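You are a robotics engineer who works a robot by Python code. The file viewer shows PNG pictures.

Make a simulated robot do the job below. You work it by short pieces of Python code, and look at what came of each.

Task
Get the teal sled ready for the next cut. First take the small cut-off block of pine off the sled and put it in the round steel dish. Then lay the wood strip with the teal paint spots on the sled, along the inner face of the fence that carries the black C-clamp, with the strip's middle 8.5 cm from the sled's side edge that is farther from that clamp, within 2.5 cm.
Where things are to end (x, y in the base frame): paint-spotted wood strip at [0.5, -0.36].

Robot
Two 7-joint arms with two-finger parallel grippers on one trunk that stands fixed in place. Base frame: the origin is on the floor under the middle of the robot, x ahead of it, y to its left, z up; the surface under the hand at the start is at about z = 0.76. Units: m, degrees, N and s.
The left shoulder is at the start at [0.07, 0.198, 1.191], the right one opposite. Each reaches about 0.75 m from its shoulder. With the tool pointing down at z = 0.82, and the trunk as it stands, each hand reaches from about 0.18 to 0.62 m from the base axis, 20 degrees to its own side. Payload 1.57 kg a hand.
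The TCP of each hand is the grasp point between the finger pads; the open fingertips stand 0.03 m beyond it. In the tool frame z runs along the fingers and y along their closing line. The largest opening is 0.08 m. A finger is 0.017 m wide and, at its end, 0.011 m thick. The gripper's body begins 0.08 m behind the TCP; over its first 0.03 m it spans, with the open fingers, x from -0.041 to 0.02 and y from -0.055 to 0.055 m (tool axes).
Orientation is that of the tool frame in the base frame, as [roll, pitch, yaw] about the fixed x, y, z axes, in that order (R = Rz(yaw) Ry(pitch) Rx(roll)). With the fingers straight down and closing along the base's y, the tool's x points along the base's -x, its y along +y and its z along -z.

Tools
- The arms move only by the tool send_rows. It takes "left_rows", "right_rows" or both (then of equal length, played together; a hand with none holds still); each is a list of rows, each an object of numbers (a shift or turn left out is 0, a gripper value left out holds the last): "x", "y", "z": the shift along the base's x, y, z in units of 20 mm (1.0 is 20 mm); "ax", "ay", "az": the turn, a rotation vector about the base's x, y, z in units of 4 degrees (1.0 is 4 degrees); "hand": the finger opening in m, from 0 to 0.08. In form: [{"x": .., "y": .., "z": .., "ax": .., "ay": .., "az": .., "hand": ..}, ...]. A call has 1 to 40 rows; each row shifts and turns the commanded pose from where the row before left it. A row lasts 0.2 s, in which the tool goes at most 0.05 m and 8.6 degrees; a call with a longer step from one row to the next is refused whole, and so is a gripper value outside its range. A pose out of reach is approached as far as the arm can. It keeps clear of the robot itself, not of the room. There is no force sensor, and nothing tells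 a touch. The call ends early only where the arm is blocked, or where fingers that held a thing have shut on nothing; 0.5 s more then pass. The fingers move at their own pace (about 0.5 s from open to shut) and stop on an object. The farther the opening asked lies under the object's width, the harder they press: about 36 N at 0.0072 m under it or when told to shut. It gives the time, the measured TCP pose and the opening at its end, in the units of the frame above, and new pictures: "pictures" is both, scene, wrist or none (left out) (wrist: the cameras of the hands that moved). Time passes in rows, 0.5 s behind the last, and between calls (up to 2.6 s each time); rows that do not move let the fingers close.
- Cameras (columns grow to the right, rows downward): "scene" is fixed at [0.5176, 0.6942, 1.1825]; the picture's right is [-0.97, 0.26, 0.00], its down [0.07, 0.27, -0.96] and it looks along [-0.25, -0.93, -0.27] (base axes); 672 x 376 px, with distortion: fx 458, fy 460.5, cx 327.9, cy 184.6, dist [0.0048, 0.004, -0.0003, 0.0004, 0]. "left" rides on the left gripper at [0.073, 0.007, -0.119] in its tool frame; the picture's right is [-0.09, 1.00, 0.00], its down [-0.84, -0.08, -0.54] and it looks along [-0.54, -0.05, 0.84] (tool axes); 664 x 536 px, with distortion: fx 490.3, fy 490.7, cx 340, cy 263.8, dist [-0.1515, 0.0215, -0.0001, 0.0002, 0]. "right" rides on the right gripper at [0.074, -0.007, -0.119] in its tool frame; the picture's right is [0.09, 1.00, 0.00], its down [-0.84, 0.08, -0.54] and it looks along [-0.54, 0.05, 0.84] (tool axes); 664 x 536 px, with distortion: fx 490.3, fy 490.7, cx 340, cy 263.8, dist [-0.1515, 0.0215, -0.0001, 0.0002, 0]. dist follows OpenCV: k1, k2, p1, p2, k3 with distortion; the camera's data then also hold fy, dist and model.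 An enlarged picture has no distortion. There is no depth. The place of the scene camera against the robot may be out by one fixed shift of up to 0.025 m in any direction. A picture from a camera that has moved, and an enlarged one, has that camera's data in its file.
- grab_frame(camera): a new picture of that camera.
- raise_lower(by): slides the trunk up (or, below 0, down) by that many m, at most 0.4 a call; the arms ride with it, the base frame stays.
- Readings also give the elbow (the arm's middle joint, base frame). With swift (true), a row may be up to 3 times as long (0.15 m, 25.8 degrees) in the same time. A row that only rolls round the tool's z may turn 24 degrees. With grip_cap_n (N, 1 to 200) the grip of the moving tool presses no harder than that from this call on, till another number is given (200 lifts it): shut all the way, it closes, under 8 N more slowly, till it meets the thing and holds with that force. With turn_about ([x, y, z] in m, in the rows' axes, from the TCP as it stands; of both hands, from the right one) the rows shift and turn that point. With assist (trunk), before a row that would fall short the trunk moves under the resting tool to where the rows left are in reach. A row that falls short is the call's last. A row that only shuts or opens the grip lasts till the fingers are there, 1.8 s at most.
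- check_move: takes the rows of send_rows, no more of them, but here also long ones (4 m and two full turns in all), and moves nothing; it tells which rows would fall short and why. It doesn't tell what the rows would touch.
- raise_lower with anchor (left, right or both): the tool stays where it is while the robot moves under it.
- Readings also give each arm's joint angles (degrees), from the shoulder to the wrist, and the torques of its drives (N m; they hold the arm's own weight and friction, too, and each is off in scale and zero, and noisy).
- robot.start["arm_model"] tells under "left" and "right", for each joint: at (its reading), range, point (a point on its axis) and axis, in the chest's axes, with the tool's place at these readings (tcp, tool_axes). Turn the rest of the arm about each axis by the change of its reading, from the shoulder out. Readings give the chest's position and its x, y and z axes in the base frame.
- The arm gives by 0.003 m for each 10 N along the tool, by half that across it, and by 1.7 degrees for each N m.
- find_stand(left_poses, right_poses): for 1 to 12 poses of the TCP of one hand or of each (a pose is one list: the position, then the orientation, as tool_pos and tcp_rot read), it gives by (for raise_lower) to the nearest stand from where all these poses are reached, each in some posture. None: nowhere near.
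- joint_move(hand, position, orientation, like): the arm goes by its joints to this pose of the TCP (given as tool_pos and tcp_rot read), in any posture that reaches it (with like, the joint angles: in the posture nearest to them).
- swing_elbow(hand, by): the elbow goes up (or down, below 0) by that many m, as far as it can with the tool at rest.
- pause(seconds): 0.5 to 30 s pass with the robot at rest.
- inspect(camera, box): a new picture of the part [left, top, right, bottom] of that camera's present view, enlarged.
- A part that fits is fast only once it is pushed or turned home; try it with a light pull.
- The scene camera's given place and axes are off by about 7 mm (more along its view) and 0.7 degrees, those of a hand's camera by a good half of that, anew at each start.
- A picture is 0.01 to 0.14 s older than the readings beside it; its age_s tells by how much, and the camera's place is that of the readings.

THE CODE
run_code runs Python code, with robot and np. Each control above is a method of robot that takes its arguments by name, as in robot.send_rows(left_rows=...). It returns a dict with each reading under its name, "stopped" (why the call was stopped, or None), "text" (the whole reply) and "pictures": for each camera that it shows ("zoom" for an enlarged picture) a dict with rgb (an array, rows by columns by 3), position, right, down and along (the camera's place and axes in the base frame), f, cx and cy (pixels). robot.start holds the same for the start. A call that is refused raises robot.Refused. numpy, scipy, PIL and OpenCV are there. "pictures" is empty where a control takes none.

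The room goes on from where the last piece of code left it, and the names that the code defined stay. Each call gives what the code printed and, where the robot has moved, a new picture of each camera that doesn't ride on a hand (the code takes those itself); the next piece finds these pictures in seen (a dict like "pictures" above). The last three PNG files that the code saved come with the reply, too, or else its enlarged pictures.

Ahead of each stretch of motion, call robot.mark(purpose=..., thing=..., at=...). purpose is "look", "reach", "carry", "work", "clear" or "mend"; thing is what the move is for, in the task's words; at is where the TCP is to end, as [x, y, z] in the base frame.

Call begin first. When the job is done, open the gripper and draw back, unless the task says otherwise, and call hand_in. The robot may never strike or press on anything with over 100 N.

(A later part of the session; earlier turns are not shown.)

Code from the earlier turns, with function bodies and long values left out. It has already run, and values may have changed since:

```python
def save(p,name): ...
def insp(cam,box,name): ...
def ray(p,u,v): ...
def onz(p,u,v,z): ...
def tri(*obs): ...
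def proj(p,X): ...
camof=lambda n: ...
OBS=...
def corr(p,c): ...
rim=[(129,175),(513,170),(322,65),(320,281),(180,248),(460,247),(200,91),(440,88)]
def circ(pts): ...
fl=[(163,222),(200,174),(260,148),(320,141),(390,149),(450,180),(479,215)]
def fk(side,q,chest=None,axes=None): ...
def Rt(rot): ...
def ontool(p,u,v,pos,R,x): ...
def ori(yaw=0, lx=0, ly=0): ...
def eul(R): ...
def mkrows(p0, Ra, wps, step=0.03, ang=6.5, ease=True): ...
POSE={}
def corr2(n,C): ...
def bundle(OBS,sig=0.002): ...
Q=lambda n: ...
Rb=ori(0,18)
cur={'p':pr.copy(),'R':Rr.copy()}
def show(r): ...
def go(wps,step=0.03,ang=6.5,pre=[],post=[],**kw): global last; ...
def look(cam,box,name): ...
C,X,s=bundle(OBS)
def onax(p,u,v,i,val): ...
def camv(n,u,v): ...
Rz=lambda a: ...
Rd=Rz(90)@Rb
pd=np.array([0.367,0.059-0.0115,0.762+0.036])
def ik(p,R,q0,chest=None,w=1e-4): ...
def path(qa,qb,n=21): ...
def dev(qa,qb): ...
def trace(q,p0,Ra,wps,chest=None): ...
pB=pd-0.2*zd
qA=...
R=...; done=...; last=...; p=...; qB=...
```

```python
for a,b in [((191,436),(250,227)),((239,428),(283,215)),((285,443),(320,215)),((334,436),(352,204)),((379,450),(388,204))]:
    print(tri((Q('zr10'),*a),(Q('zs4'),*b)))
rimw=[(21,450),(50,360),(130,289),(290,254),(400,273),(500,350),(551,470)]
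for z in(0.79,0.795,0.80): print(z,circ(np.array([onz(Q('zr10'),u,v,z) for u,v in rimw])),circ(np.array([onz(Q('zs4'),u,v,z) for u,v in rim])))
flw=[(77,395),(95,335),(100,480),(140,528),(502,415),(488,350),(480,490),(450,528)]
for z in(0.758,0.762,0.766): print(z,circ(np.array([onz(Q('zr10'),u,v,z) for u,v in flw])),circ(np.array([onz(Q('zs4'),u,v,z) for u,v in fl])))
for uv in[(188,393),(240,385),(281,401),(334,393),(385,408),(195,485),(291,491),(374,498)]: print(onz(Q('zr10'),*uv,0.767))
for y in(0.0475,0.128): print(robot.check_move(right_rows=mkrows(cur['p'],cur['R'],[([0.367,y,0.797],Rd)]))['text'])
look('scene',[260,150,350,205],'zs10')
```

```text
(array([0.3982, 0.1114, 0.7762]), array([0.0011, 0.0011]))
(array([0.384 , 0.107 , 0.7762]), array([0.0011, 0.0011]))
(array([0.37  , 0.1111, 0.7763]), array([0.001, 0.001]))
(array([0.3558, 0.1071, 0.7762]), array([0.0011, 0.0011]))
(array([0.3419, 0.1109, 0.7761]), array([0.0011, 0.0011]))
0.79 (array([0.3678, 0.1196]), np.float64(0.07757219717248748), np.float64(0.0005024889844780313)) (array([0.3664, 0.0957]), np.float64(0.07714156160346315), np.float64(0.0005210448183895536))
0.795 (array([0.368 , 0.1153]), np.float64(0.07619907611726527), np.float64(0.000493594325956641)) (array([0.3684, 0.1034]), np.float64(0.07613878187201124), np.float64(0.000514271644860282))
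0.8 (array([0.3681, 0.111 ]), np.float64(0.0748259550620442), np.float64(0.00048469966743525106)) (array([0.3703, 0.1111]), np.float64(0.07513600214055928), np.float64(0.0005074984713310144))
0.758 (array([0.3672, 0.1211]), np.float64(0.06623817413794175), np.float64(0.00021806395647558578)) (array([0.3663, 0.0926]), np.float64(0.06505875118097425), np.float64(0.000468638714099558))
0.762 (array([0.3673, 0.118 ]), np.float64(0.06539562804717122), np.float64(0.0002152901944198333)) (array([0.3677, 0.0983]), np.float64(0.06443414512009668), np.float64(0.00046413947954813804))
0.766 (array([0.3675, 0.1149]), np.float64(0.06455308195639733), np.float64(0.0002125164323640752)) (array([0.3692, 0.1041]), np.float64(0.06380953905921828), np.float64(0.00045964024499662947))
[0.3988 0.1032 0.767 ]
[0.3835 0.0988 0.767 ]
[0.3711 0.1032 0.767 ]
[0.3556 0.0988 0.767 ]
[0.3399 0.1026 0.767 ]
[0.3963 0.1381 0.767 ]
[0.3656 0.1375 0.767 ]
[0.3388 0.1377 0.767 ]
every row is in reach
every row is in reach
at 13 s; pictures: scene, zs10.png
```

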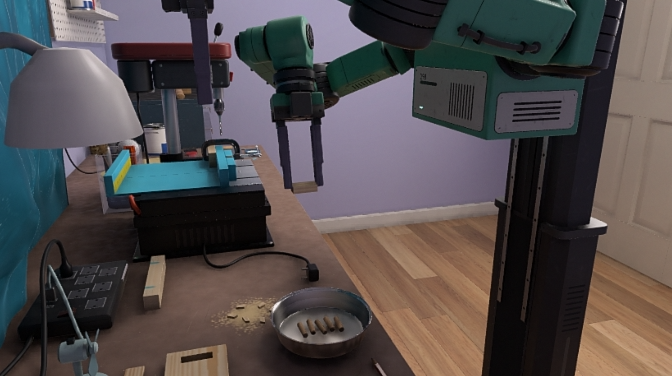

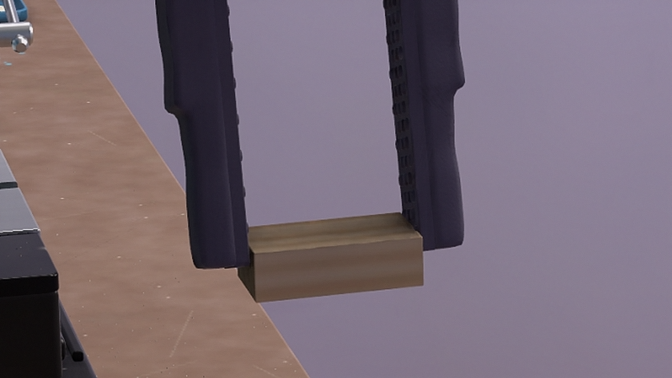

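```python
pd=np.array([0.3685,0.075-0.0115,0.769+0.034])
robot.mark(purpose='carry',thing='small cut-off block of pine',at=[float(a) for a in pd])
if go([(pd+[0,-0.002,0.04],Rd)],step=0.03):
    look('right',[150,0,530,330],'zr11')
    look('scene',[250,260,400,360],'zs11')
```

```text
cmd [0.3685 0.0615 0.843 ] [-180.   18.  -90.]
stopped None
t 14.7
right_tool_pos [0.3691, 0.0619, 0.8428]
right_tcp_rot [-179.9, 18.1, -89.9]
right_gripper_width 0.0391
right_joint angles [48.0, 22.2, -68.3, 91.5, -119.6, 77.4, 150.0]
right_joint torques [9.68, -1.54, 5.62, 4.2, 0.96, -0.11, 0.03]
right_elbow [0.2579, -0.2672, 1.0343]
left_tool_pos [0.5115, 0.0538, 1.1408]
chest position [0.0039, 0.0007, 1.1904]
at 15 s; pictures: scene, zr11.png, zs11.png
```

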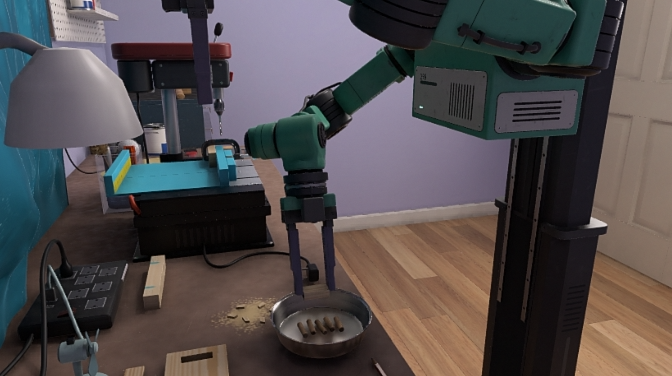

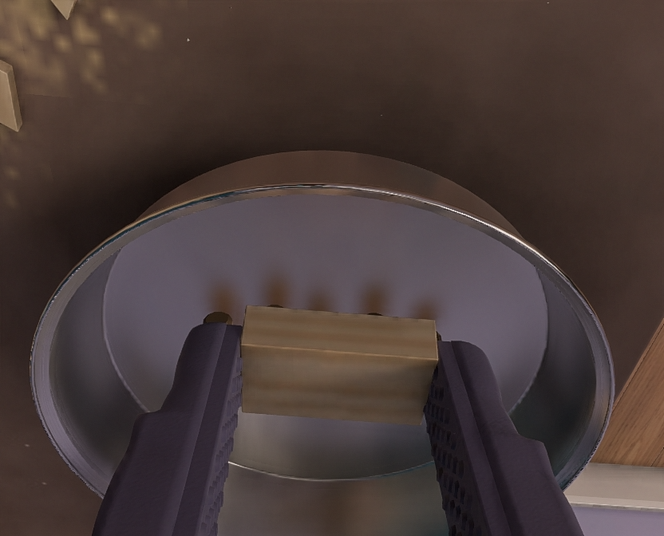

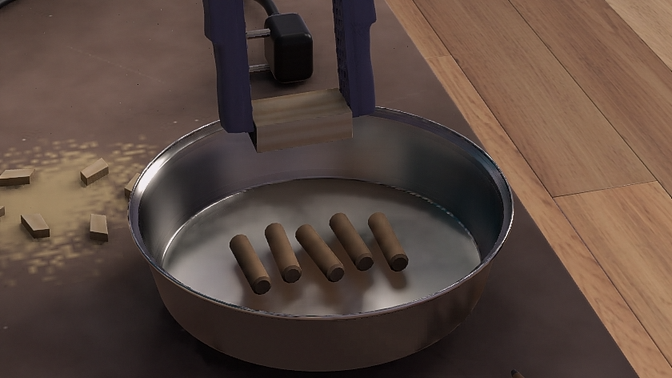

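```python
rimw=[(30,372),(48,303),(130,227),(310,185),(440,205),(560,272),(614,390),(590,463),(60,453)]
for z in(0.79,0.795,0.80): print(z,circ(np.array([onz(Q('zr11'),u,v,z) for u,v in rimw])),circ(np.array([onz(Q('zs4'),u,v,z) for u,v in rim])))
flw=[(103,310),(113,265),(120,378),(145,410),(330,480),(548,325),(540,280),(535,378),(510,414)]
for z in(0.762,0.766,0.77): print(z,circ(np.array([onz(Q('zr11'),u,v,z) for u,v in flw])),circ(np.array([onz(Q('zs4'),u,v,z) for u,v in fl])))
t1=tri((Q('zr11'),243,412),(Q('zs11'),256,124));t2=tri((Q('zr11'),422,424),(Q('zs11'),352,111));t3=tri((Q('zr11'),438,361),(Q('zs11'),339,88))
print(t1,t2,t3,onax(Q('zs11'),353,138,1,t2[0][1]))
print(tri((Q('zr11'),188,40),(Q('zr10'),169,136)),tri((Q('zr11'),381,115),(Q('zr10'),336,199)),tri((Q('zr11'),218,318),(Q('zr10'),188,393)))
```

```text
0.79 (array([0.3678, 0.1269]), np.float64(0.08203360431908001), np.float64(0.0003272696780887624)) (array([0.3664, 0.0957]), np.float64(0.07714156160346315), np.float64(0.0005210448183895536))
0.795 (array([0.3681, 0.1206]), np.float64(0.07903486810721574), np.float64(0.00031530634375917256)) (array([0.3684, 0.1034]), np.float64(0.07613878187201124), np.float64(0.000514271644860282))
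0.8 (array([0.3685, 0.1144]), np.float64(0.07603613189535043), np.float64(0.00030334300942958946)) (array([0.3703, 0.1111]), np.float64(0.07513600214055928), np.float64(0.0005074984713310144))
0.762 (array([0.368 , 0.1232]), np.float64(0.06791181667594615), np.float64(0.0001479709688902425)) (array([0.3677, 0.0983]), np.float64(0.06443414512009668), np.float64(0.00046413947954813804))
0.766 (array([0.3682, 0.1192]), np.float64(0.06626327448919112), np.float64(0.00014437901101649995)) (array([0.3692, 0.1041]), np.float64(0.06380953905921828), np.float64(0.00045964024499662947))
0.77 (array([0.3684, 0.1151]), np.float64(0.06461473230243962), np.float64(0.00014078705314273478)) (array([0.3707, 0.1098]), np.float64(0.0631849329983414), np.float64(0.0004551410104451728))
(array([0.3888, 0.083 , 0.8207]), array([0.0009, 0.0009])) (array([0.3489, 0.0828, 0.8205]), array([0.0009, 0.0009])) (array([0.3491, 0.0628, 0.8204]), array([0.0007, 0.0007])) [0.3494 0.0828 0.8078]
(array([0.4051, 0.0316, 0.7592]), array([0.0008, 0.0008])) (array([0.3602, 0.0502, 0.7479]), array([0.0008, 0.0008])) (array([0.3977, 0.0911, 0.7832]), array([0.0002, 0.0002]))
at 15 s; pictures: none, as the robot has not moved
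```

```python
pd=cur['p']+[0,0.003,-0.0365]
robot.mark(purpose='carry',thing='small cut-off block of pine',at=[float(a) for a in pd])
if go([(pd,Rd)],step=0.012):
    look('right',[150,80,530,400],'zr12')
    look('scene',[280,290,360,345],'zs12')
```

```text
cmd [0.3685 0.0645 0.8065] [-180.   18.  -90.]
stopped None
t 16.0
right_tool_pos [0.3694, 0.0649, 0.808]
right_tcp_rot [-179.6, 18.1, -90.0]
right_gripper_width 0.0391
right_joint angles [45.2, 20.9, -70.0, 86.9, -121.9, 72.7, 147.5]
right_joint torques [8.46, -2.32, 3.96, 3.09, 0.55, 0.01, 0.07]
right_elbow [0.2506, -0.2641, 1.0261]
left_tool_pos [0.5112, 0.0536, 1.141]
chest position [0.0042, -0.0003, 1.1898]
at 16 s; pictures: scene, zr12.png, zs12.png
```

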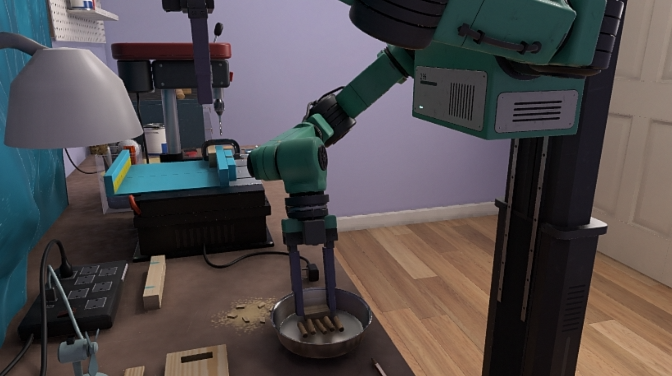

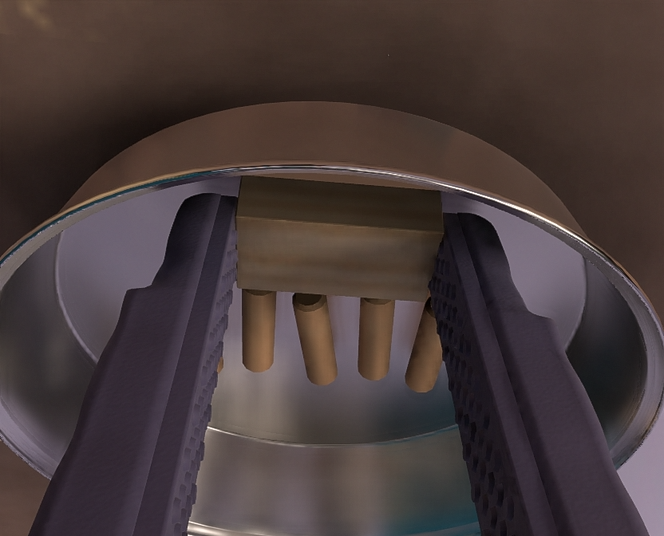

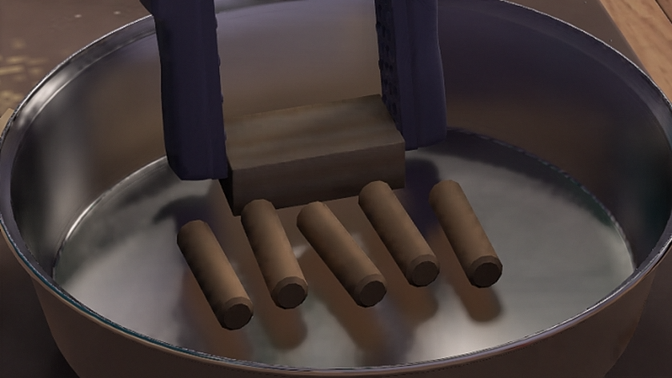

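```python
print('saw edge',onz(Q('zr4'),452,0,0.89),onz(Q('zr4'),413,148,0.89),onz(Q('zr4'),352,355,0.89))
print('power strip',tri((Q('zl1'),187,435),(Q('zs1'),131,113)),onz(Q('zl1'),560,378,0.76),onz(Q('zs1'),140,150,0.76),onz(Q('zs1'),62,365,0.76))
for k,uv in [('st_a',(251,345)),('st_b',(223,385)),('st_c',(554,492)),('f1',(191,120)),('f2',(151,191)),('dot1',(406,313))]:
    print(k,X[k],tri((Q('zr9'),*uv),*[(Q(n),u,v) for n,u,v in OBS[k]]))
for l in(7,8,9,10,11,12):
    Rs=ori(90,l);gs=np.array([0.623,-0.1145,0.778])+Rs[:,2]*(0.008-0.03)
    print(l,gs,robot.check_move(right_rows=mkrows(cur['p'],cur['R'],[(pd+[0,-0.008,0.055],Rd),([0.43,-0.085,0.905],ori(90,2,7)),(gs+[-0.006,0,0.17],Rs),(gs+[0,0,0.125],Rs)]))['text'])
```

```text
saw edge [ 0.4441 -0.2408  0.89  ] [ 0.517  -0.2393  0.89  ] [ 0.6486 -0.2402  0.89  ]
power strip (array([ 0.6768, -0.1761,  0.7852]), array([0.0005, 0.0005])) [ 0.6786 -0.0459  0.76  ] [ 0.6793 -0.1949  0.76  ] [ 0.6837 -0.0318  0.76  ]
st_a [ 0.6102 -0.1914  0.7882] (array([ 0.6099, -0.1913,  0.788 ]), array([0.0004, 0.0005, 0.0001]))
st_b [ 0.6341 -0.192   0.7877] (array([ 0.6337, -0.1916,  0.7878]), array([0.0007, 0.0004, 0.0004]))
st_c [ 0.6105 -0.0367  0.7869] (array([ 0.6101, -0.0361,  0.7872]), array([0.0014, 0.0006, 0.0003, 0.0008]))
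f1 [ 0.4718 -0.2774  0.931 ] (array([ 0.4718, -0.2762,  0.9311]), array([0.0012, 0.0012, 0.0002]))
f2 [ 0.4902 -0.2767  0.9309] (array([ 0.4903, -0.2761,  0.9308]), array([0.0006, 0.0006, 0.0005]))
dot1 [ 0.5816 -0.1366  0.7598] (array([ 0.5813, -0.1359,  0.7602]), array([0.0013, 0.0004, 0.0002, 0.001 ]))
7 [ 0.6203 -0.1145  0.7998] every row is in reach
8 [ 0.6199 -0.1145  0.7998] every row is in reach
9 [ 0.6196 -0.1145  0.7997] every row is in reach
10 [ 0.6192 -0.1145  0.7997] every row is in reach
11 [ 0.6188 -0.1145  0.7996] every row is in reach
12 [ 0.6184 -0.1145  0.7995] every row is in reach
at 16 s; pictures: scene
```

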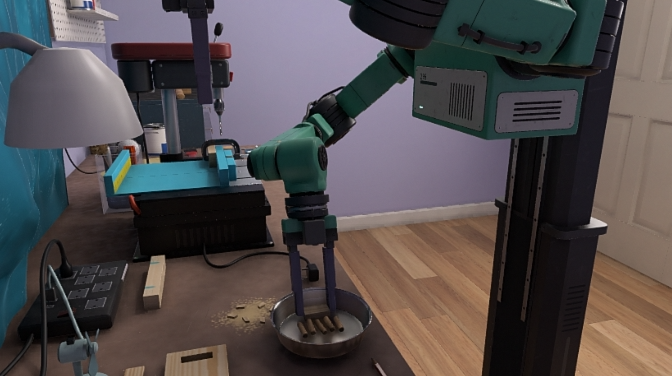

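```python
Rs=ori(90,8);gs=np.array([0.622,-0.1138,0.778])+Rs[:,2]*(0.008-0.03)
up=pd+[0,-0.008,0.055]
robot.mark(purpose='clear',thing='small cut-off block of pine',at=[float(a) for a in up])
if go([(up,Rd,0.05)],step=0.025,pre=[{'hand':0.05}]):
    robot.mark(purpose='reach',thing='wood strip with the teal paint spots',at=[float(a) for a in gs])
    if go([([0.43,-0.085,0.905],ori(90,2,7),0.052),(gs+[-0.005,0,0.17],Rs,0.052)],step=0.035):
        look('right',None,'ri4')
        look('scene',[250,270,400,370],'zs13')
        look('left',None,'le1')
```

```text
cmd [0.3685 0.0565 0.8615] [-180.   18.  -90.]
stopped None
t 17.7
right_tool_pos [0.3679, 0.0563, 0.8599]
right_tcp_rot [179.8, 18.3, -90.2]
right_gripper_width 0.0504
right_joint angles [49.0, 23.5, -66.9, 94.0, -118.0, 79.6, 150.6]
right_joint torques [10.02, -2.06, 5.73, 3.69, 0.97, -0.13, -0.01]
right_elbow [0.2548, -0.2761, 1.0419]
left_tool_pos [0.5116, 0.054, 1.1407]
chest position [0.0031, 0.001, 1.1898]
cmd [ 0.6139 -0.1138  0.9698] [-172.    0.  -90.]
stopped None
t 20.6
right_tool_pos [0.6153, -0.1135, 0.9699]
right_tcp_rot [-172.3, 0.1, -89.9]
right_gripper_width 0.053
right_joint angles [80.9, 11.8, -61.0, 32.4, -119.9, 88.8, 106.5]
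right_joint torques [14.5, -0.89, 3.69, 2.66, 0.67, -0.08, 0.06]
right_elbow [0.3231, -0.2264, 1.1641]
left_tool_pos [0.5115, 0.0539, 1.1409]
chest position [0.005, -0.0008, 1.19]
at 21 s; pictures: scene, ri4.png, zs13.png, le1.png
```

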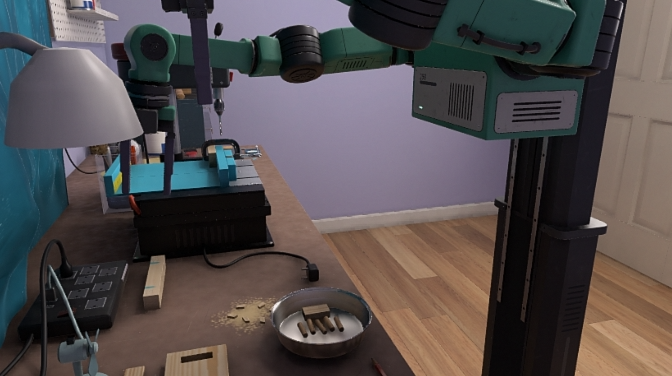

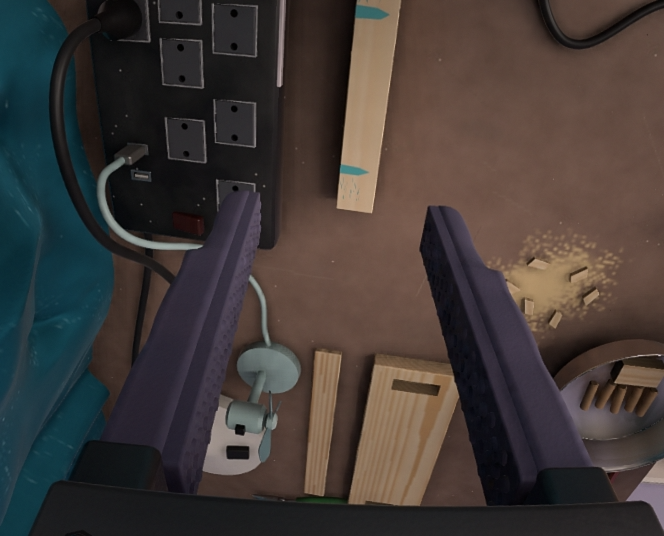

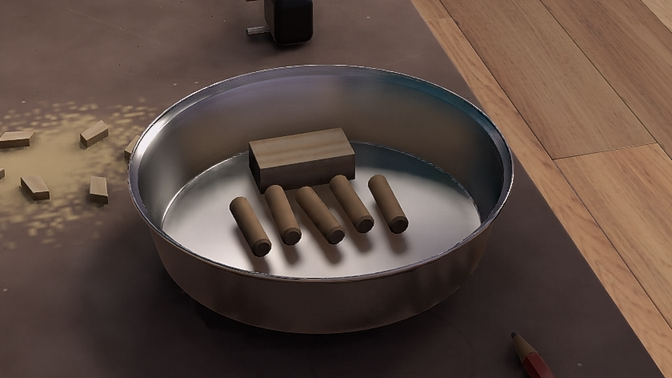

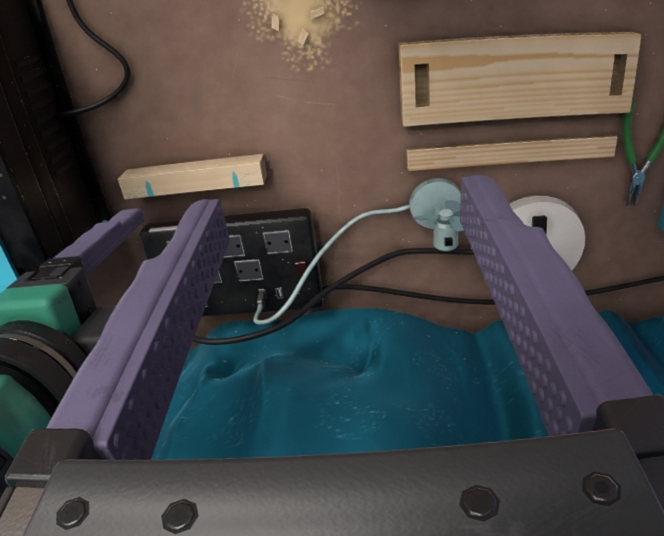

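```python
print(onz(Q('ri4'),337,208,0.787),onz(Q('ri4'),372,213,0.787),onz(Q('ri4'),358,0,0.787),onz(Q('ri4'),401,0,0.787))
last=robot.raise_lower(by=-0.12);show(last);cur['p']=cur['p']+[0,0,-0.12]
look('right',None,'ri5')
look('scene',[100,160,260,320],'zs14')
look('left',None,'le2')
```

```text
[ 0.632  -0.0381  0.787 ] [ 0.6081 -0.0381  0.787 ] [ 0.6324 -0.1684  0.787 ] [ 0.6089 -0.1711  0.787 ]
stopped None
t 22.7
right_tool_pos [0.6142, -0.1112, 0.8502]
right_tcp_rot [-172.2, 0.0, -90.0]
right_gripper_width 0.053
right_joint angles [80.9, 11.9, -61.3, 32.5, -119.8, 88.5, 106.7]
right_joint torques [14.41, -0.84, 3.59, 2.71, 0.69, -0.14, -0.01]
right_elbow [0.316, -0.2231, 1.0463]
left_tool_pos [0.512, 0.0521, 1.0208]
chest position [0.0042, 0.0004, 1.0716]
at 23 s; pictures: scene, ri5.png, zs14.png, le2.png
```

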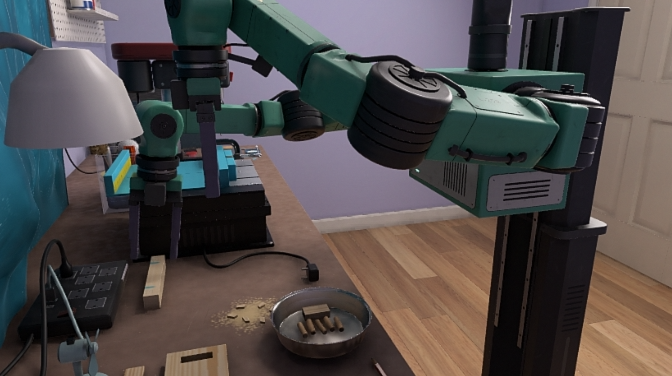

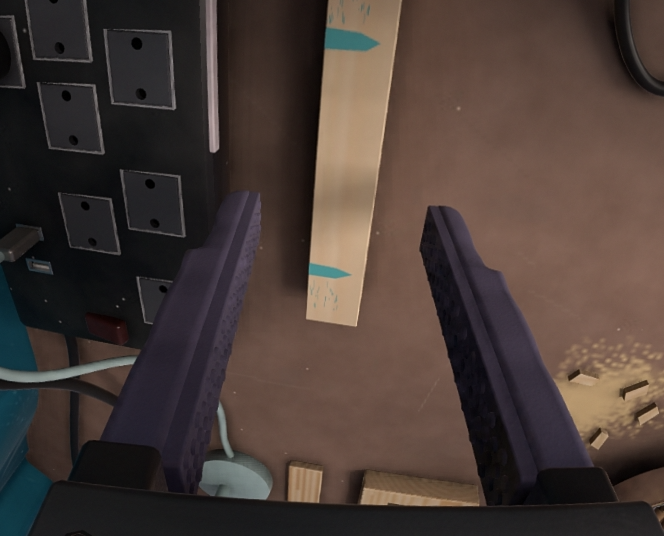

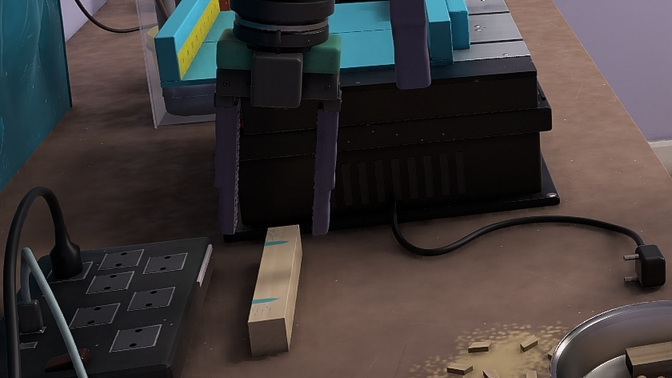

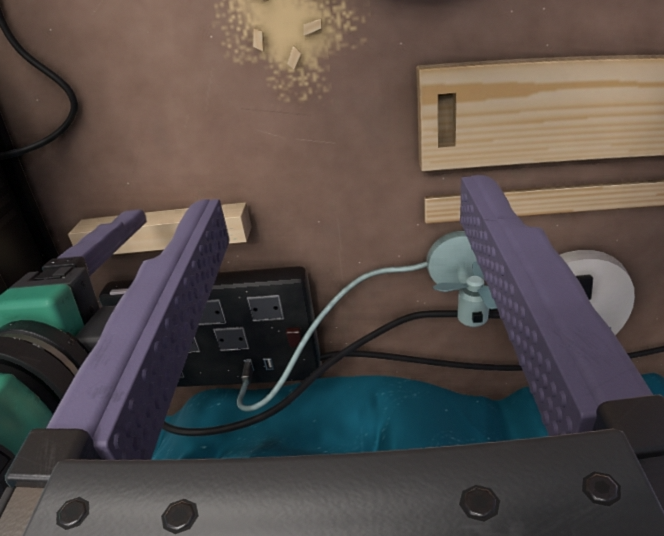

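```python
for uv in[(307,319),(357,326),(352,275),(381,43)]: print(onz(Q('ri5'),*uv,0.787))
print(tri((Q('ri5'),352,275),(Q('zs1'),272,219)),tri((Q('ri5'),381,43),(Q('zs1'),291,104)))
_,p5,R5,w5=POSE['ri5']
print('tips by reading',p5+R5@[0,-w5/2-.005,.03],p5+R5@[0,w5/2+.005,.03])
print('tips seen',onax(Q('zs14'),227,235,1,p5[1]+.0085),onax(Q('zs14'),320,235,1,p5[1]+.0085))
print('tips wrist',onax(Q('ri5'),259,193,2,(p5+R5@[0,-w5/2,.03])[2]),onax(Q('ri5'),429,207,2,(p5+R5@[0,w5/2,.03])[2]))
```

```text
[ 0.6315 -0.0366  0.787 ]
[ 0.6076 -0.0371  0.787 ]
[ 0.613  -0.0654  0.787 ]
[ 0.6133 -0.162   0.787 ]
(array([ 0.6142, -0.0654,  0.7873]), array([0.0012, 0.0012])) (array([ 0.6143, -0.162 ,  0.7875]), array([0.0011, 0.0011]))
tips by reading [ 0.6495 -0.1112  0.8248] [ 0.5871 -0.1112  0.8162]
tips seen [ 0.6511 -0.1027  0.8249] [ 0.5868 -0.1027  0.8162]
tips wrist [ 0.6451 -0.1171  0.8241] [ 0.5897 -0.1172  0.8169]
at 23 s; pictures: none, as the robot has not moved
```

```python
cur['p']=np.array(last['right_tool_pos'])
gs=cur['p']+[0.004,-0.0022,-0.050]
robot.mark(purpose='reach',thing='wood strip with the teal paint spots',at=[float(a) for a in gs])
if go([(gs,Rs,0.052)],step=0.017,post=[{'x':0},{'hand':0.014}],grip_cap_n=25):
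    look('right',None,'ri6')
    look('scene',[110,235,210,320],'zs15')
    look('left',[20,150,300,330],'zl3')
```

```text
cmd [ 0.6182 -0.1134  0.8002] [-172.    0.  -90.]
stopped None
t 25.7
right_tool_pos [0.6188, -0.1129, 0.7997]
right_tcp_rot [-172.0, -0.1, -89.9]
right_gripper_width 0.0234
right_joint angles [77.4, 8.5, -61.9, 24.8, -120.7, 81.2, 103.4]
right_joint torques [14.41, -1.39, 3.24, 2.88, 0.84, -0.04, 0.01]
right_elbow [0.3173, -0.2098, 1.0278]
left_tool_pos [0.5119, 0.0535, 1.0194]
chest position [0.0042, 0.0005, 1.0716]
at 26 s; pictures: scene, ri6.png, zs15.png, zl3.png
```

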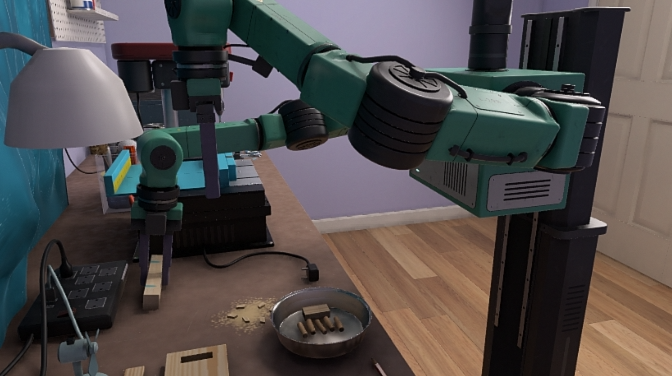

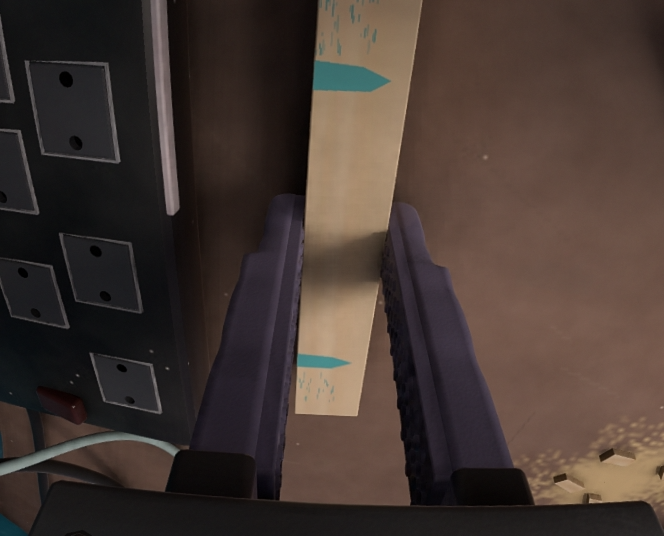

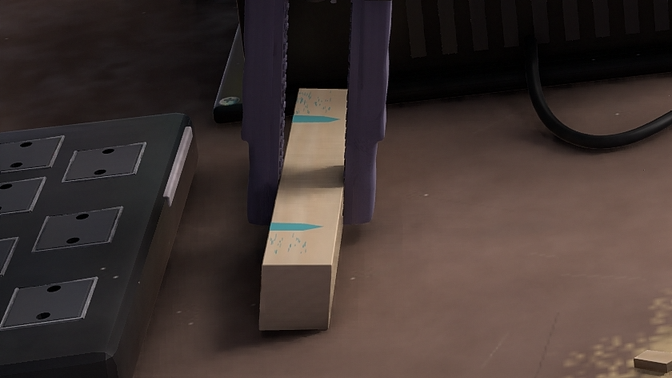

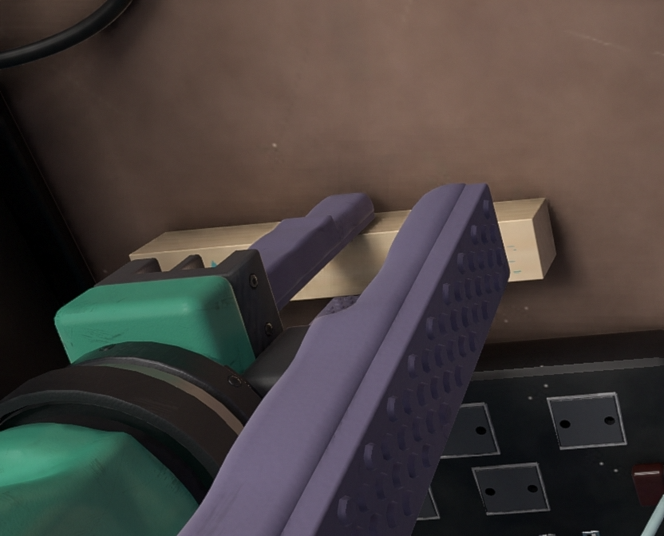

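```python
Rp=ori(90,0);pp=np.array([0.520,-0.355,0.9335])
wps=[(cur['p']+[-0.008,0,0.05],Rs),([0.585,-0.13,0.975],ori(90,5)),([0.548,-0.24,0.998],ori(90,2)),(pp+[0.004,0.004,0.045],Rp)]
print(robot.check_move(right_rows=mkrows(cur['p'],cur['R'],wps+[(pp,Rp),(pp+[0,0,0.035],Rp),(pp+[0.04,0,0.035],ori(90,-4)),(pp+[0.04,0,-0.004],ori(90,-4))]))['text'])
robot.mark(purpose='carry',thing='wood strip with the teal paint spots',at=[float(a) for a in pp])
if go(wps,step=0.032):
    look('right',None,'ri7')
    look('scene',[160,125,270,200],'zs16')
    look('right',[230,150,560,440],'zr13')
```

```text
every row is in reach
cmd [ 0.524  -0.351   0.9785] [180.   0. -90.]
stopped None
t 29.0
right_tool_pos [0.5235, -0.3524, 0.9765]
right_tcp_rot [179.8, -0.1, -90.1]
right_gripper_width 0.0235
right_joint angles [93.7, 48.9, -66.0, 49.0, -106.6, 111.5, 87.5]
right_joint torques [12.97, -1.24, 4.95, 1.99, 0.65, 0.07, 0.07]
right_elbow [0.2557, -0.3671, 1.0932]
left_tool_pos [0.5121, 0.0531, 1.0192]
chest position [0.0032, -0.0008, 1.0702]
at 29 s; pictures: scene, ri7.png, zs16.png, zr13.png
```

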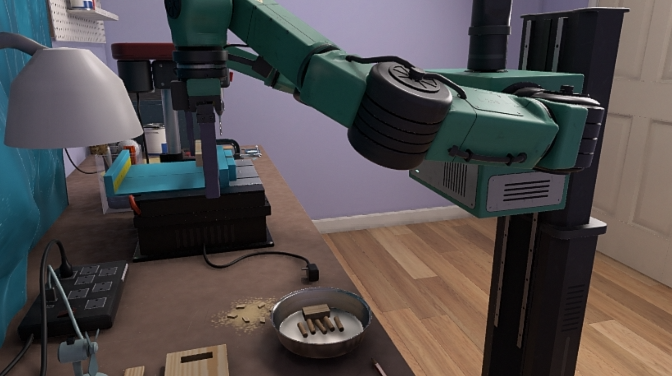

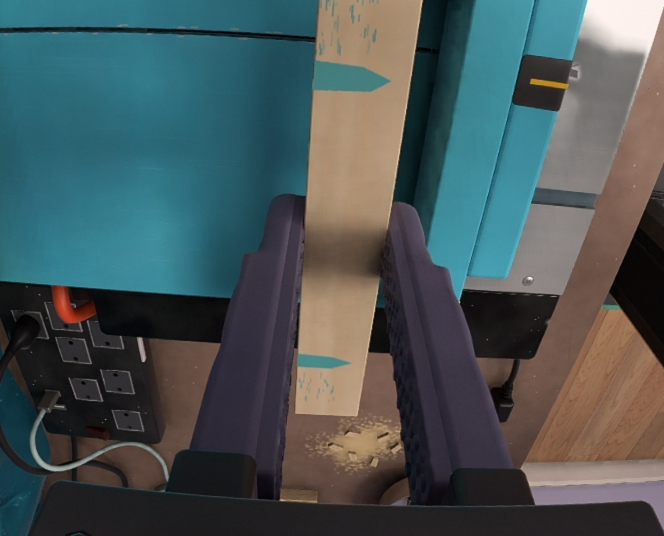

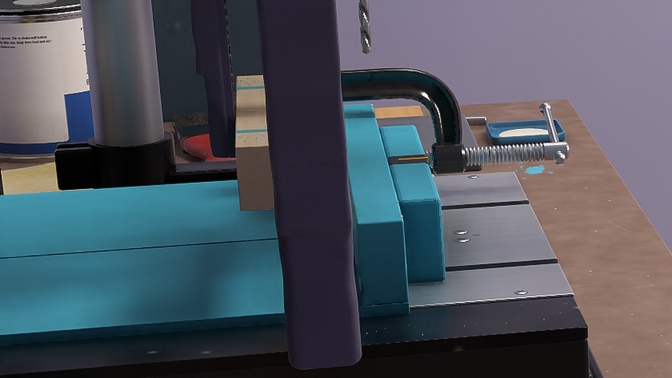

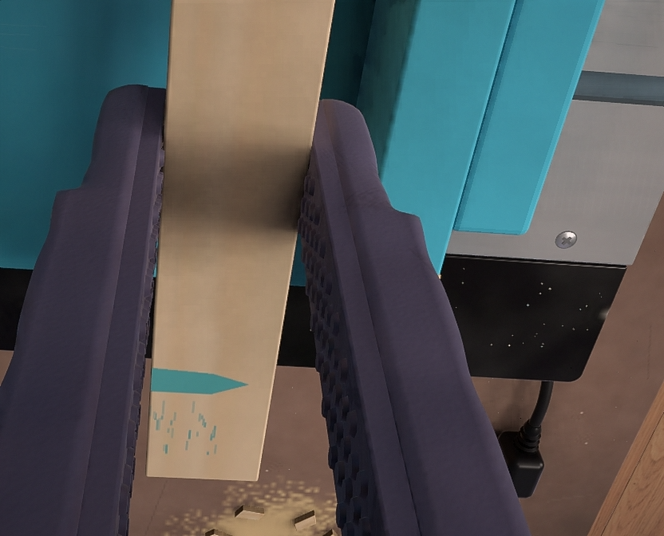

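```python
look('right',[290,0,590,240],'zr14')
_,p7,R7,w7=POSE['ri7']
print('screw',tri((Q('zr13'),566,240),(Q('zs3'),425,286)),X['sc3'],onz(Q('zr13'),566,240,0.89))
print('edge',onz(Q('ri7'),5,281,0.895),onz(Q('ri7'),225,297,0.895),onz(Q('zr13'),298,287,0.895))
print('kerf',onz(Q('ri7'),5,29,0.895),onz(Q('ri7'),310,39,0.895))
zt=p7[2]-0.0384+0.027
print('strip end',onz(Q('zr13'),147,477,zt),onz(Q('zr13'),258,481,zt),'tips',onz(Q('zr13'),247,384,zt),onz(Q('ri7'),391,81,zt),onz(Q('ri7'),319,0,zt),onz(Q('ri7'),422,0,zt))
t=tri((Q('zr13'),147,477),(Q('zs16'),235,148));print(t,onax(Q('zs16'),240,210,1,t[0][1]))
```

```text
screw (array([ 0.4224, -0.2952,  0.8902]), array([0.0004, 0.0004])) [ 0.4227 -0.2959  0.8898] [ 0.4218 -0.295   0.89  ]
edge [ 0.6921 -0.277   0.895 ] [ 0.575  -0.2771  0.895 ] [ 0.4968 -0.2762  0.895 ]
kerf [ 0.6606 -0.4006  0.895 ] [ 0.5397 -0.4005  0.895 ]
strip end [ 0.5358 -0.2767  0.9651] [ 0.5118 -0.277   0.9651] tips [ 0.5171 -0.3057  0.9651] [ 0.517  -0.402   0.9651] [ 0.5362 -0.4194  0.9651] [ 0.5122 -0.4217  0.9651]
(array([ 0.5363, -0.2777,  0.966 ]), array([0.0005, 0.0005])) [ 0.5371 -0.2777  0.9398]
at 29 s; pictures: zr14.png
```

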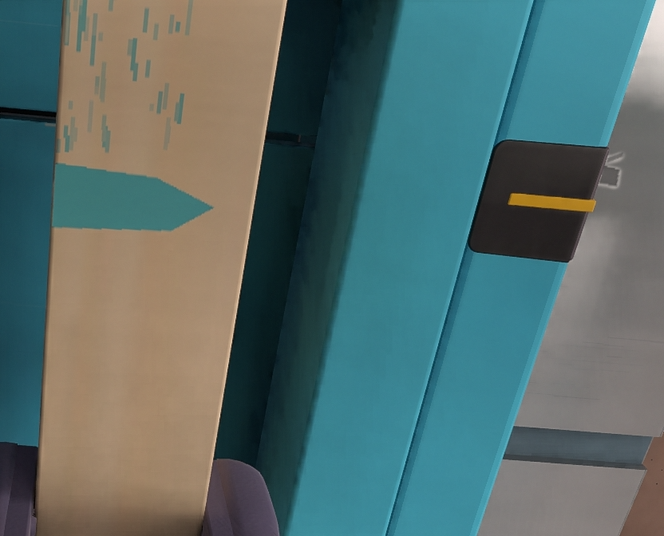

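```python
print('fence top inner',onz(Q('zr14'),401,0,0.9305),onz(Q('zr14'),284,535,0.9305))
print('fence foot',onz(Q('zr14'),341,10,0.895),onz(Q('zr14'),258,455,0.895))
print('fence top outer',onz(Q('zr14'),533,0,0.931),onz(Q('zr14'),387,535,0.931))
print('finger outer',onz(Q('zr14'),275,505,p7[2]-0.022))
print('stop / kerf / edge, first view',onz(Q('zr1'),248,201,0.9326),onz(Q('zr1'),326,176,0.895),onz(Q('zr1'),313,425,0.895),onz(Q('zr1'),545,195,0.895),onz(Q('zr1'),492,435,0.895))
```

```text
fence top inner [ 0.4901 -0.4245  0.9305] [ 0.4903 -0.3379  0.9305]
fence foot [ 0.4902 -0.4214  0.895 ] [ 0.4899 -0.3373  0.895 ]
fence top outer [ 0.4719 -0.4261  0.931 ] [ 0.4712 -0.3397  0.931 ]
finger outer [ 0.4993 -0.3567  0.9545]
stop / kerf / edge, first view [ 0.5087 -0.4386  0.9326] [ 0.5087 -0.4009  0.895 ] [ 0.6966 -0.4005  0.895 ] [ 0.5096 -0.2772  0.895 ] [ 0.696  -0.2748  0.895 ]
at 29 s; pictures: none, as the robot has not moved
```

```python
pp=np.array([0.5188,-0.3555,0.9328])
robot.mark(purpose='carry',thing='wood strip with the teal paint spots',at=[float(a) for a in pp])
if go([(pp+[0,0,0.022],Rp),(pp,Rp)],step=0.012):
    look('right',None,'ri8')
    look('scene',[175,145,245,200],'zs17')
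    look('right',[230,100,560,440],'zr15')
```

```text
cmd [ 0.5188 -0.3555  0.9328] [180.   0. -90.]
stopped None
t 30.4
right_tool_pos [0.5181, -0.3572, 0.9338]
right_tcp_rot [179.9, -0.1, -90.1]
right_gripper_width 0.0235
right_joint angles [86.7, 53.5, -65.9, 55.5, -104.4, 106.3, 89.6]
right_joint torques [10.85, 0.67, 5.23, 1.5, 0.61, 0.17, 0.05]
right_elbow [0.2388, -0.3817, 1.0714]
left_tool_pos [0.5117, 0.0532, 1.0194]
chest position [0.0029, -0.0006, 1.0703]
at 30 s; pictures: scene, ri8.png, zs17.png, zr15.png
```

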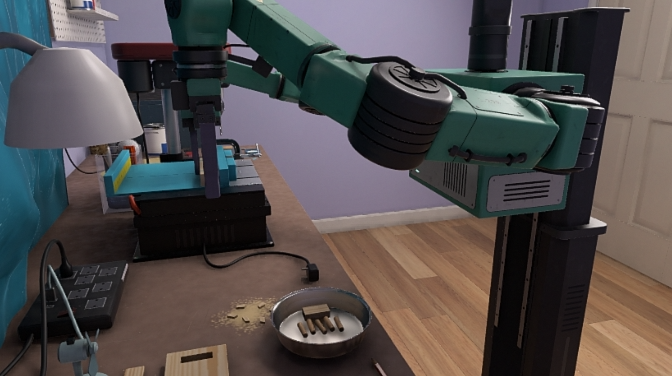

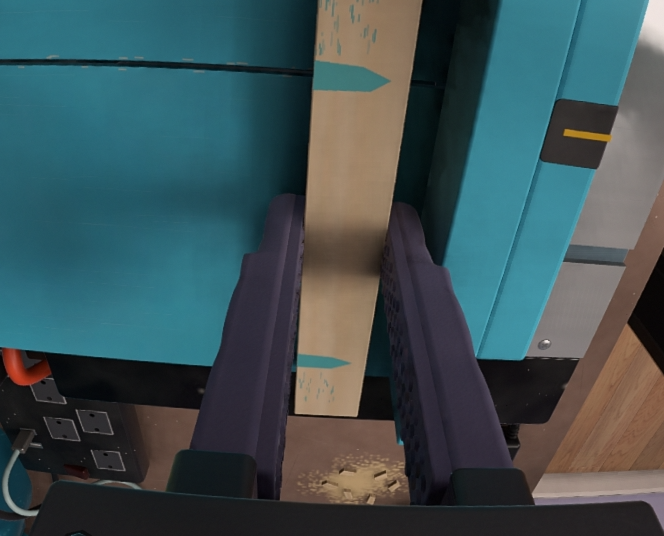

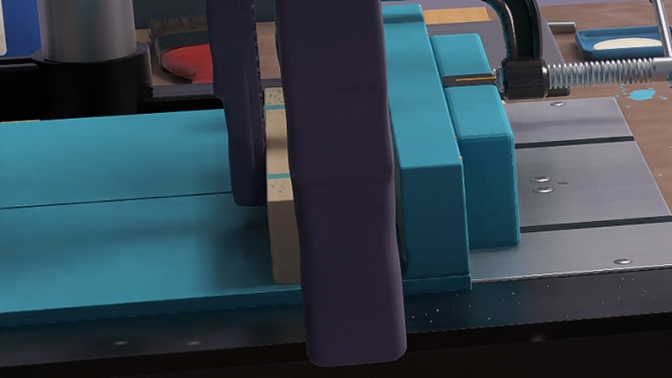

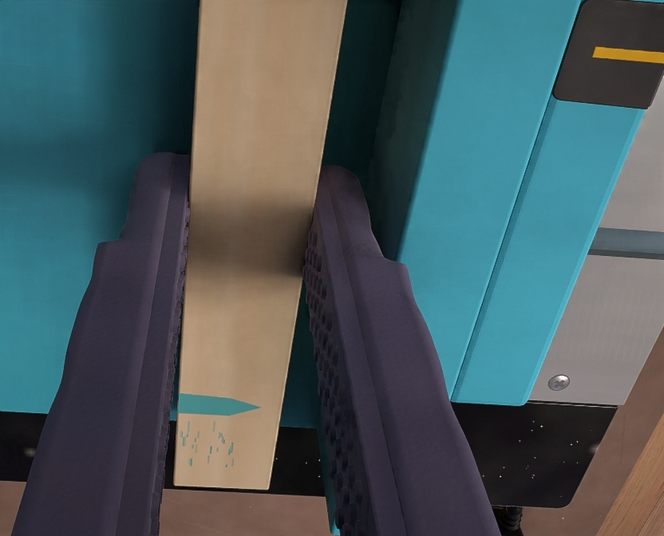

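```python
print('end',onz(Q('zr15'),174,486,0.922),onz(Q('zr15'),269,489,0.922),'kerf',onz(Q('ri8'),305,73,0.895),'edge',onz(Q('zr15'),295,428,0.895),'fence',onz(Q('zr15'),457,0,0.9305),onz(Q('zr15'),398,255,0.9305),'scene bottom',onax(Q('zs17'),274,284,1,-0.282))
Rq=ori(90,-4)
a=pp+[0.0,0,0.029];b=np.array([0.549,-0.358,0.929])
robot.mark(purpose='clear',thing='wood strip with the teal paint spots',at=[float(v) for v in a])
if go([(a,Rp,0.029)],step=0.015,pre=[{'hand':0.029}]):
    robot.mark(purpose='reach',thing='wood strip with the teal paint spots',at=[float(v) for v in b])
    if go([([0.535,-0.357,0.965],ori(90,-2),0.0),([0.550,-0.358,0.961],Rq,0.0),(b,Rq,0.0)],step=0.009):
        look('right',None,'ri9')
        look('scene',[175,145,245,200],'zs18')
        look('right',[280,0,600,440],'zr16')
```

```text
end [ 0.5291 -0.2816  0.922 ] [ 0.505  -0.2823  0.922 ] kerf [ 0.5327 -0.4015  0.895 ] edge [ 0.4955 -0.2767  0.895 ] fence [ 0.4902 -0.4075  0.9305] [ 0.4896 -0.3606  0.9305] scene bottom [ 0.5307 -0.282   0.8954]
cmd [ 0.5188 -0.3555  0.9618] [180.   0. -90.]
stopped None
t 32.9
right_tool_pos [0.519, -0.3563, 0.9616]
right_tcp_rot [179.7, 0.0, -90.1]
right_gripper_width 0.0285
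right_joint angles [90.7, 51.7, -65.6, 52.7, -105.4, 110.0, 88.5]
right_joint torques [11.44, -0.71, 5.33, 1.97, 0.72, 0.06, 0.04]
right_elbow [0.2435, -0.378, 1.0831]
left_tool_pos [0.5118, 0.053, 1.0194]
chest position [0.003, -0.0008, 1.0702]
cmd [ 0.549 -0.358  0.929] [176.  -0. -90.]
stopped None
t 35.0
right_tool_pos [0.5495, -0.3597, 0.9278]
right_tcp_rot [176.0, 0.0, -90.0]
right_gripper_width 0.0
right_joint angles [91.9, 39.2, -68.2, 30.3, -110.2, 106.5, 79.1]
right_joint torques [13.33, -0.18, 3.78, 2.24, 0.82, 0.08, 0.06]
right_elbow [0.281, -0.3362, 1.085]
left_tool_pos [0.512, 0.053, 1.0193]
chest position [0.0033, -0.0008, 1.0702]
at 35 s; pictures: scene, ri9.png, zs18.png, zr16.png
```

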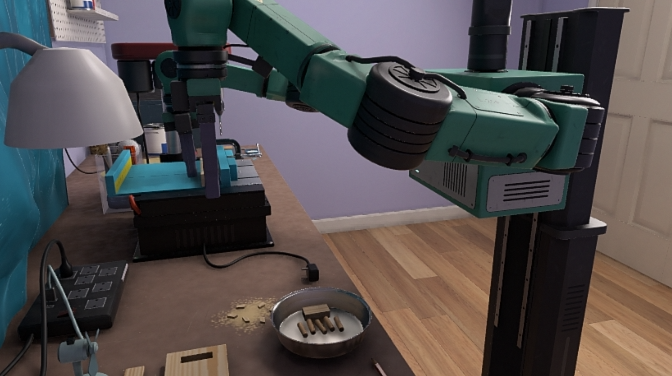

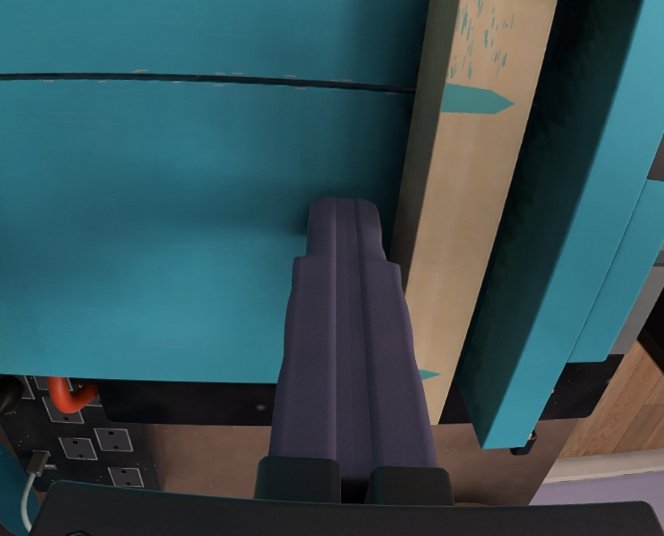

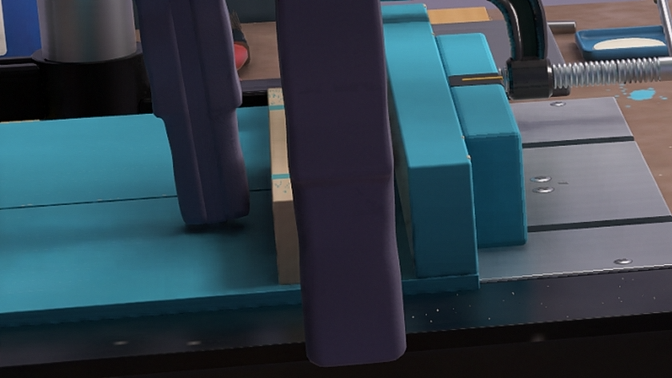

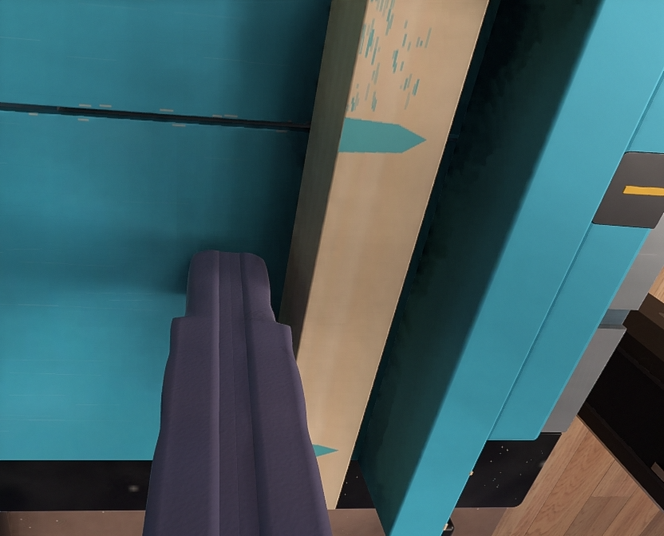

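```python
sf=[onz(Q('zr16'),367,0,0.922),onz(Q('zr16'),299,355,0.922)];sn=[onz(Q('zr16'),490,0,0.922),onz(Q('zr16'),335,508,0.922)];ff=[onz(Q('zr16'),603,0,0.9305),onz(Q('zr16'),391,530,0.9305)]
print(sf,sn,ff,'foot',onz(Q('zr16'),310,128,0.895),'finger',onz(Q('zr16'),270,280,0.905))
gap=np.mean([v[0] for v in sn])-np.mean([v[0] for v in ff]);print('gap',gap)
c=cur['p']+[-0.022,0,0.0005]
robot.mark(purpose='work',thing='wood strip with the teal paint spots',at=[float(v) for v in c])
if go([(c,Rq)],step=0.004):
    look('right',None,'ri10')
    look('scene',[175,145,245,200],'zs19')
    look('right',[280,0,600,460],'zr17')
```

```text
[array([ 0.5284, -0.432 ,  0.922 ]), array([ 0.5275, -0.3486,  0.922 ])] [array([ 0.5044, -0.4341,  0.922 ]), array([ 0.504 , -0.2844,  0.922 ])] [array([ 0.4876, -0.436 ,  0.9305]), array([ 0.4869, -0.2837,  0.9305])] foot [ 0.5281 -0.4019  0.895 ] finger [ 0.5348 -0.3622  0.905 ]
gap 0.01696435647117267
cmd [ 0.527  -0.358   0.9295] [176.  -0. -90.]
stopped None
t 36.8
right_tool_pos [0.5264, -0.3596, 0.9308]
right_tcp_rot [176.1, 0.0, -90.0]
right_gripper_width 0.0
right_joint angles [88.9, 47.4, -67.1, 44.9, -106.9, 108.6, 85.1]
right_joint torques [12.21, 0.1, 4.79, 1.59, 0.76, 0.19, 0.04]
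right_elbow [0.2607, -0.3645, 1.0759]
left_tool_pos [0.5119, 0.053, 1.0193]
chest position [0.0031, -0.0008, 1.0702]
at 37 s; pictures: scene, ri10.png, zs19.png, zr17.png
```

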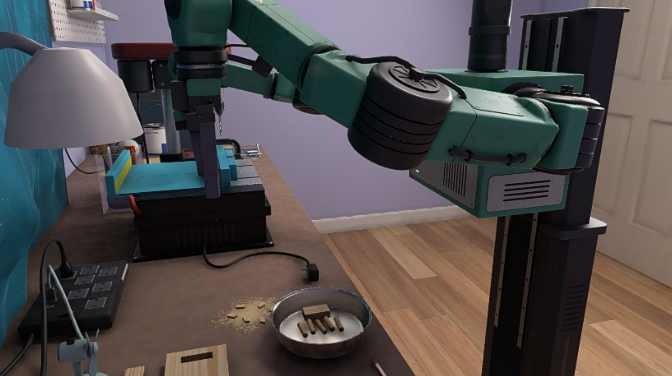

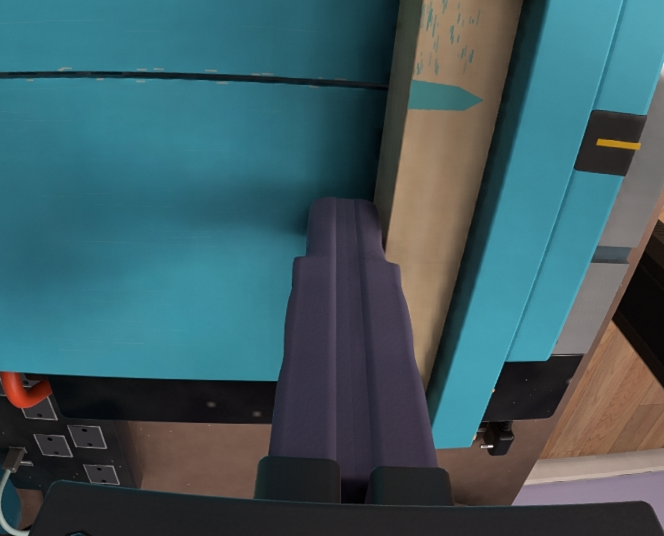

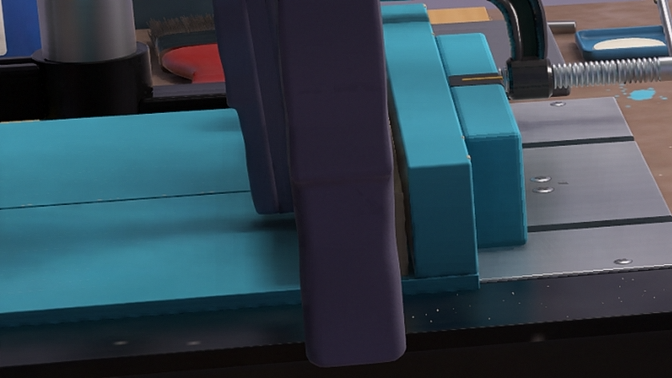

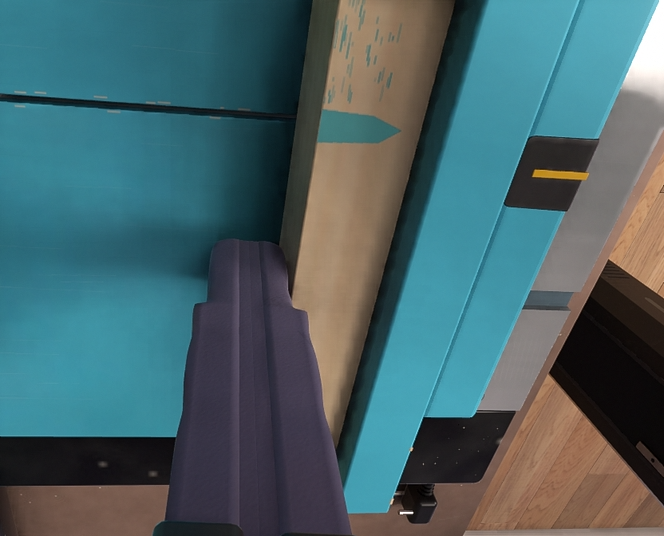

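```python
sn=[onz(Q('zr17'),455,0,0.922),onz(Q('zr17'),336,448,0.922)];ff=[onz(Q('zr17'),486,0,0.9305),onz(Q('zr17'),345,485,0.9305)];fo=[onz(Q('zr17'),580,0,0.931),onz(Q('zr17'),389,512,0.931)]
print(sn,ff,fo,onz(Q('zr17'),402,131,0.922),onz(Q('zr17'),295,118,0.895))
look('scene',[205,155,235,195],'zs20')
```

```text
[array([ 0.4903, -0.4323,  0.922 ]), array([ 0.4896, -0.3   ,  0.922 ])] [array([ 0.488 , -0.433 ,  0.9305]), array([ 0.4867, -0.2913,  0.9305])] [array([ 0.4696, -0.4346,  0.931 ]), array([ 0.4677, -0.2769,  0.931 ])] [ 0.4945 -0.4059  0.922 ] [ 0.5143 -0.4009  0.895 ]
at 37 s; pictures: zs20.png
```

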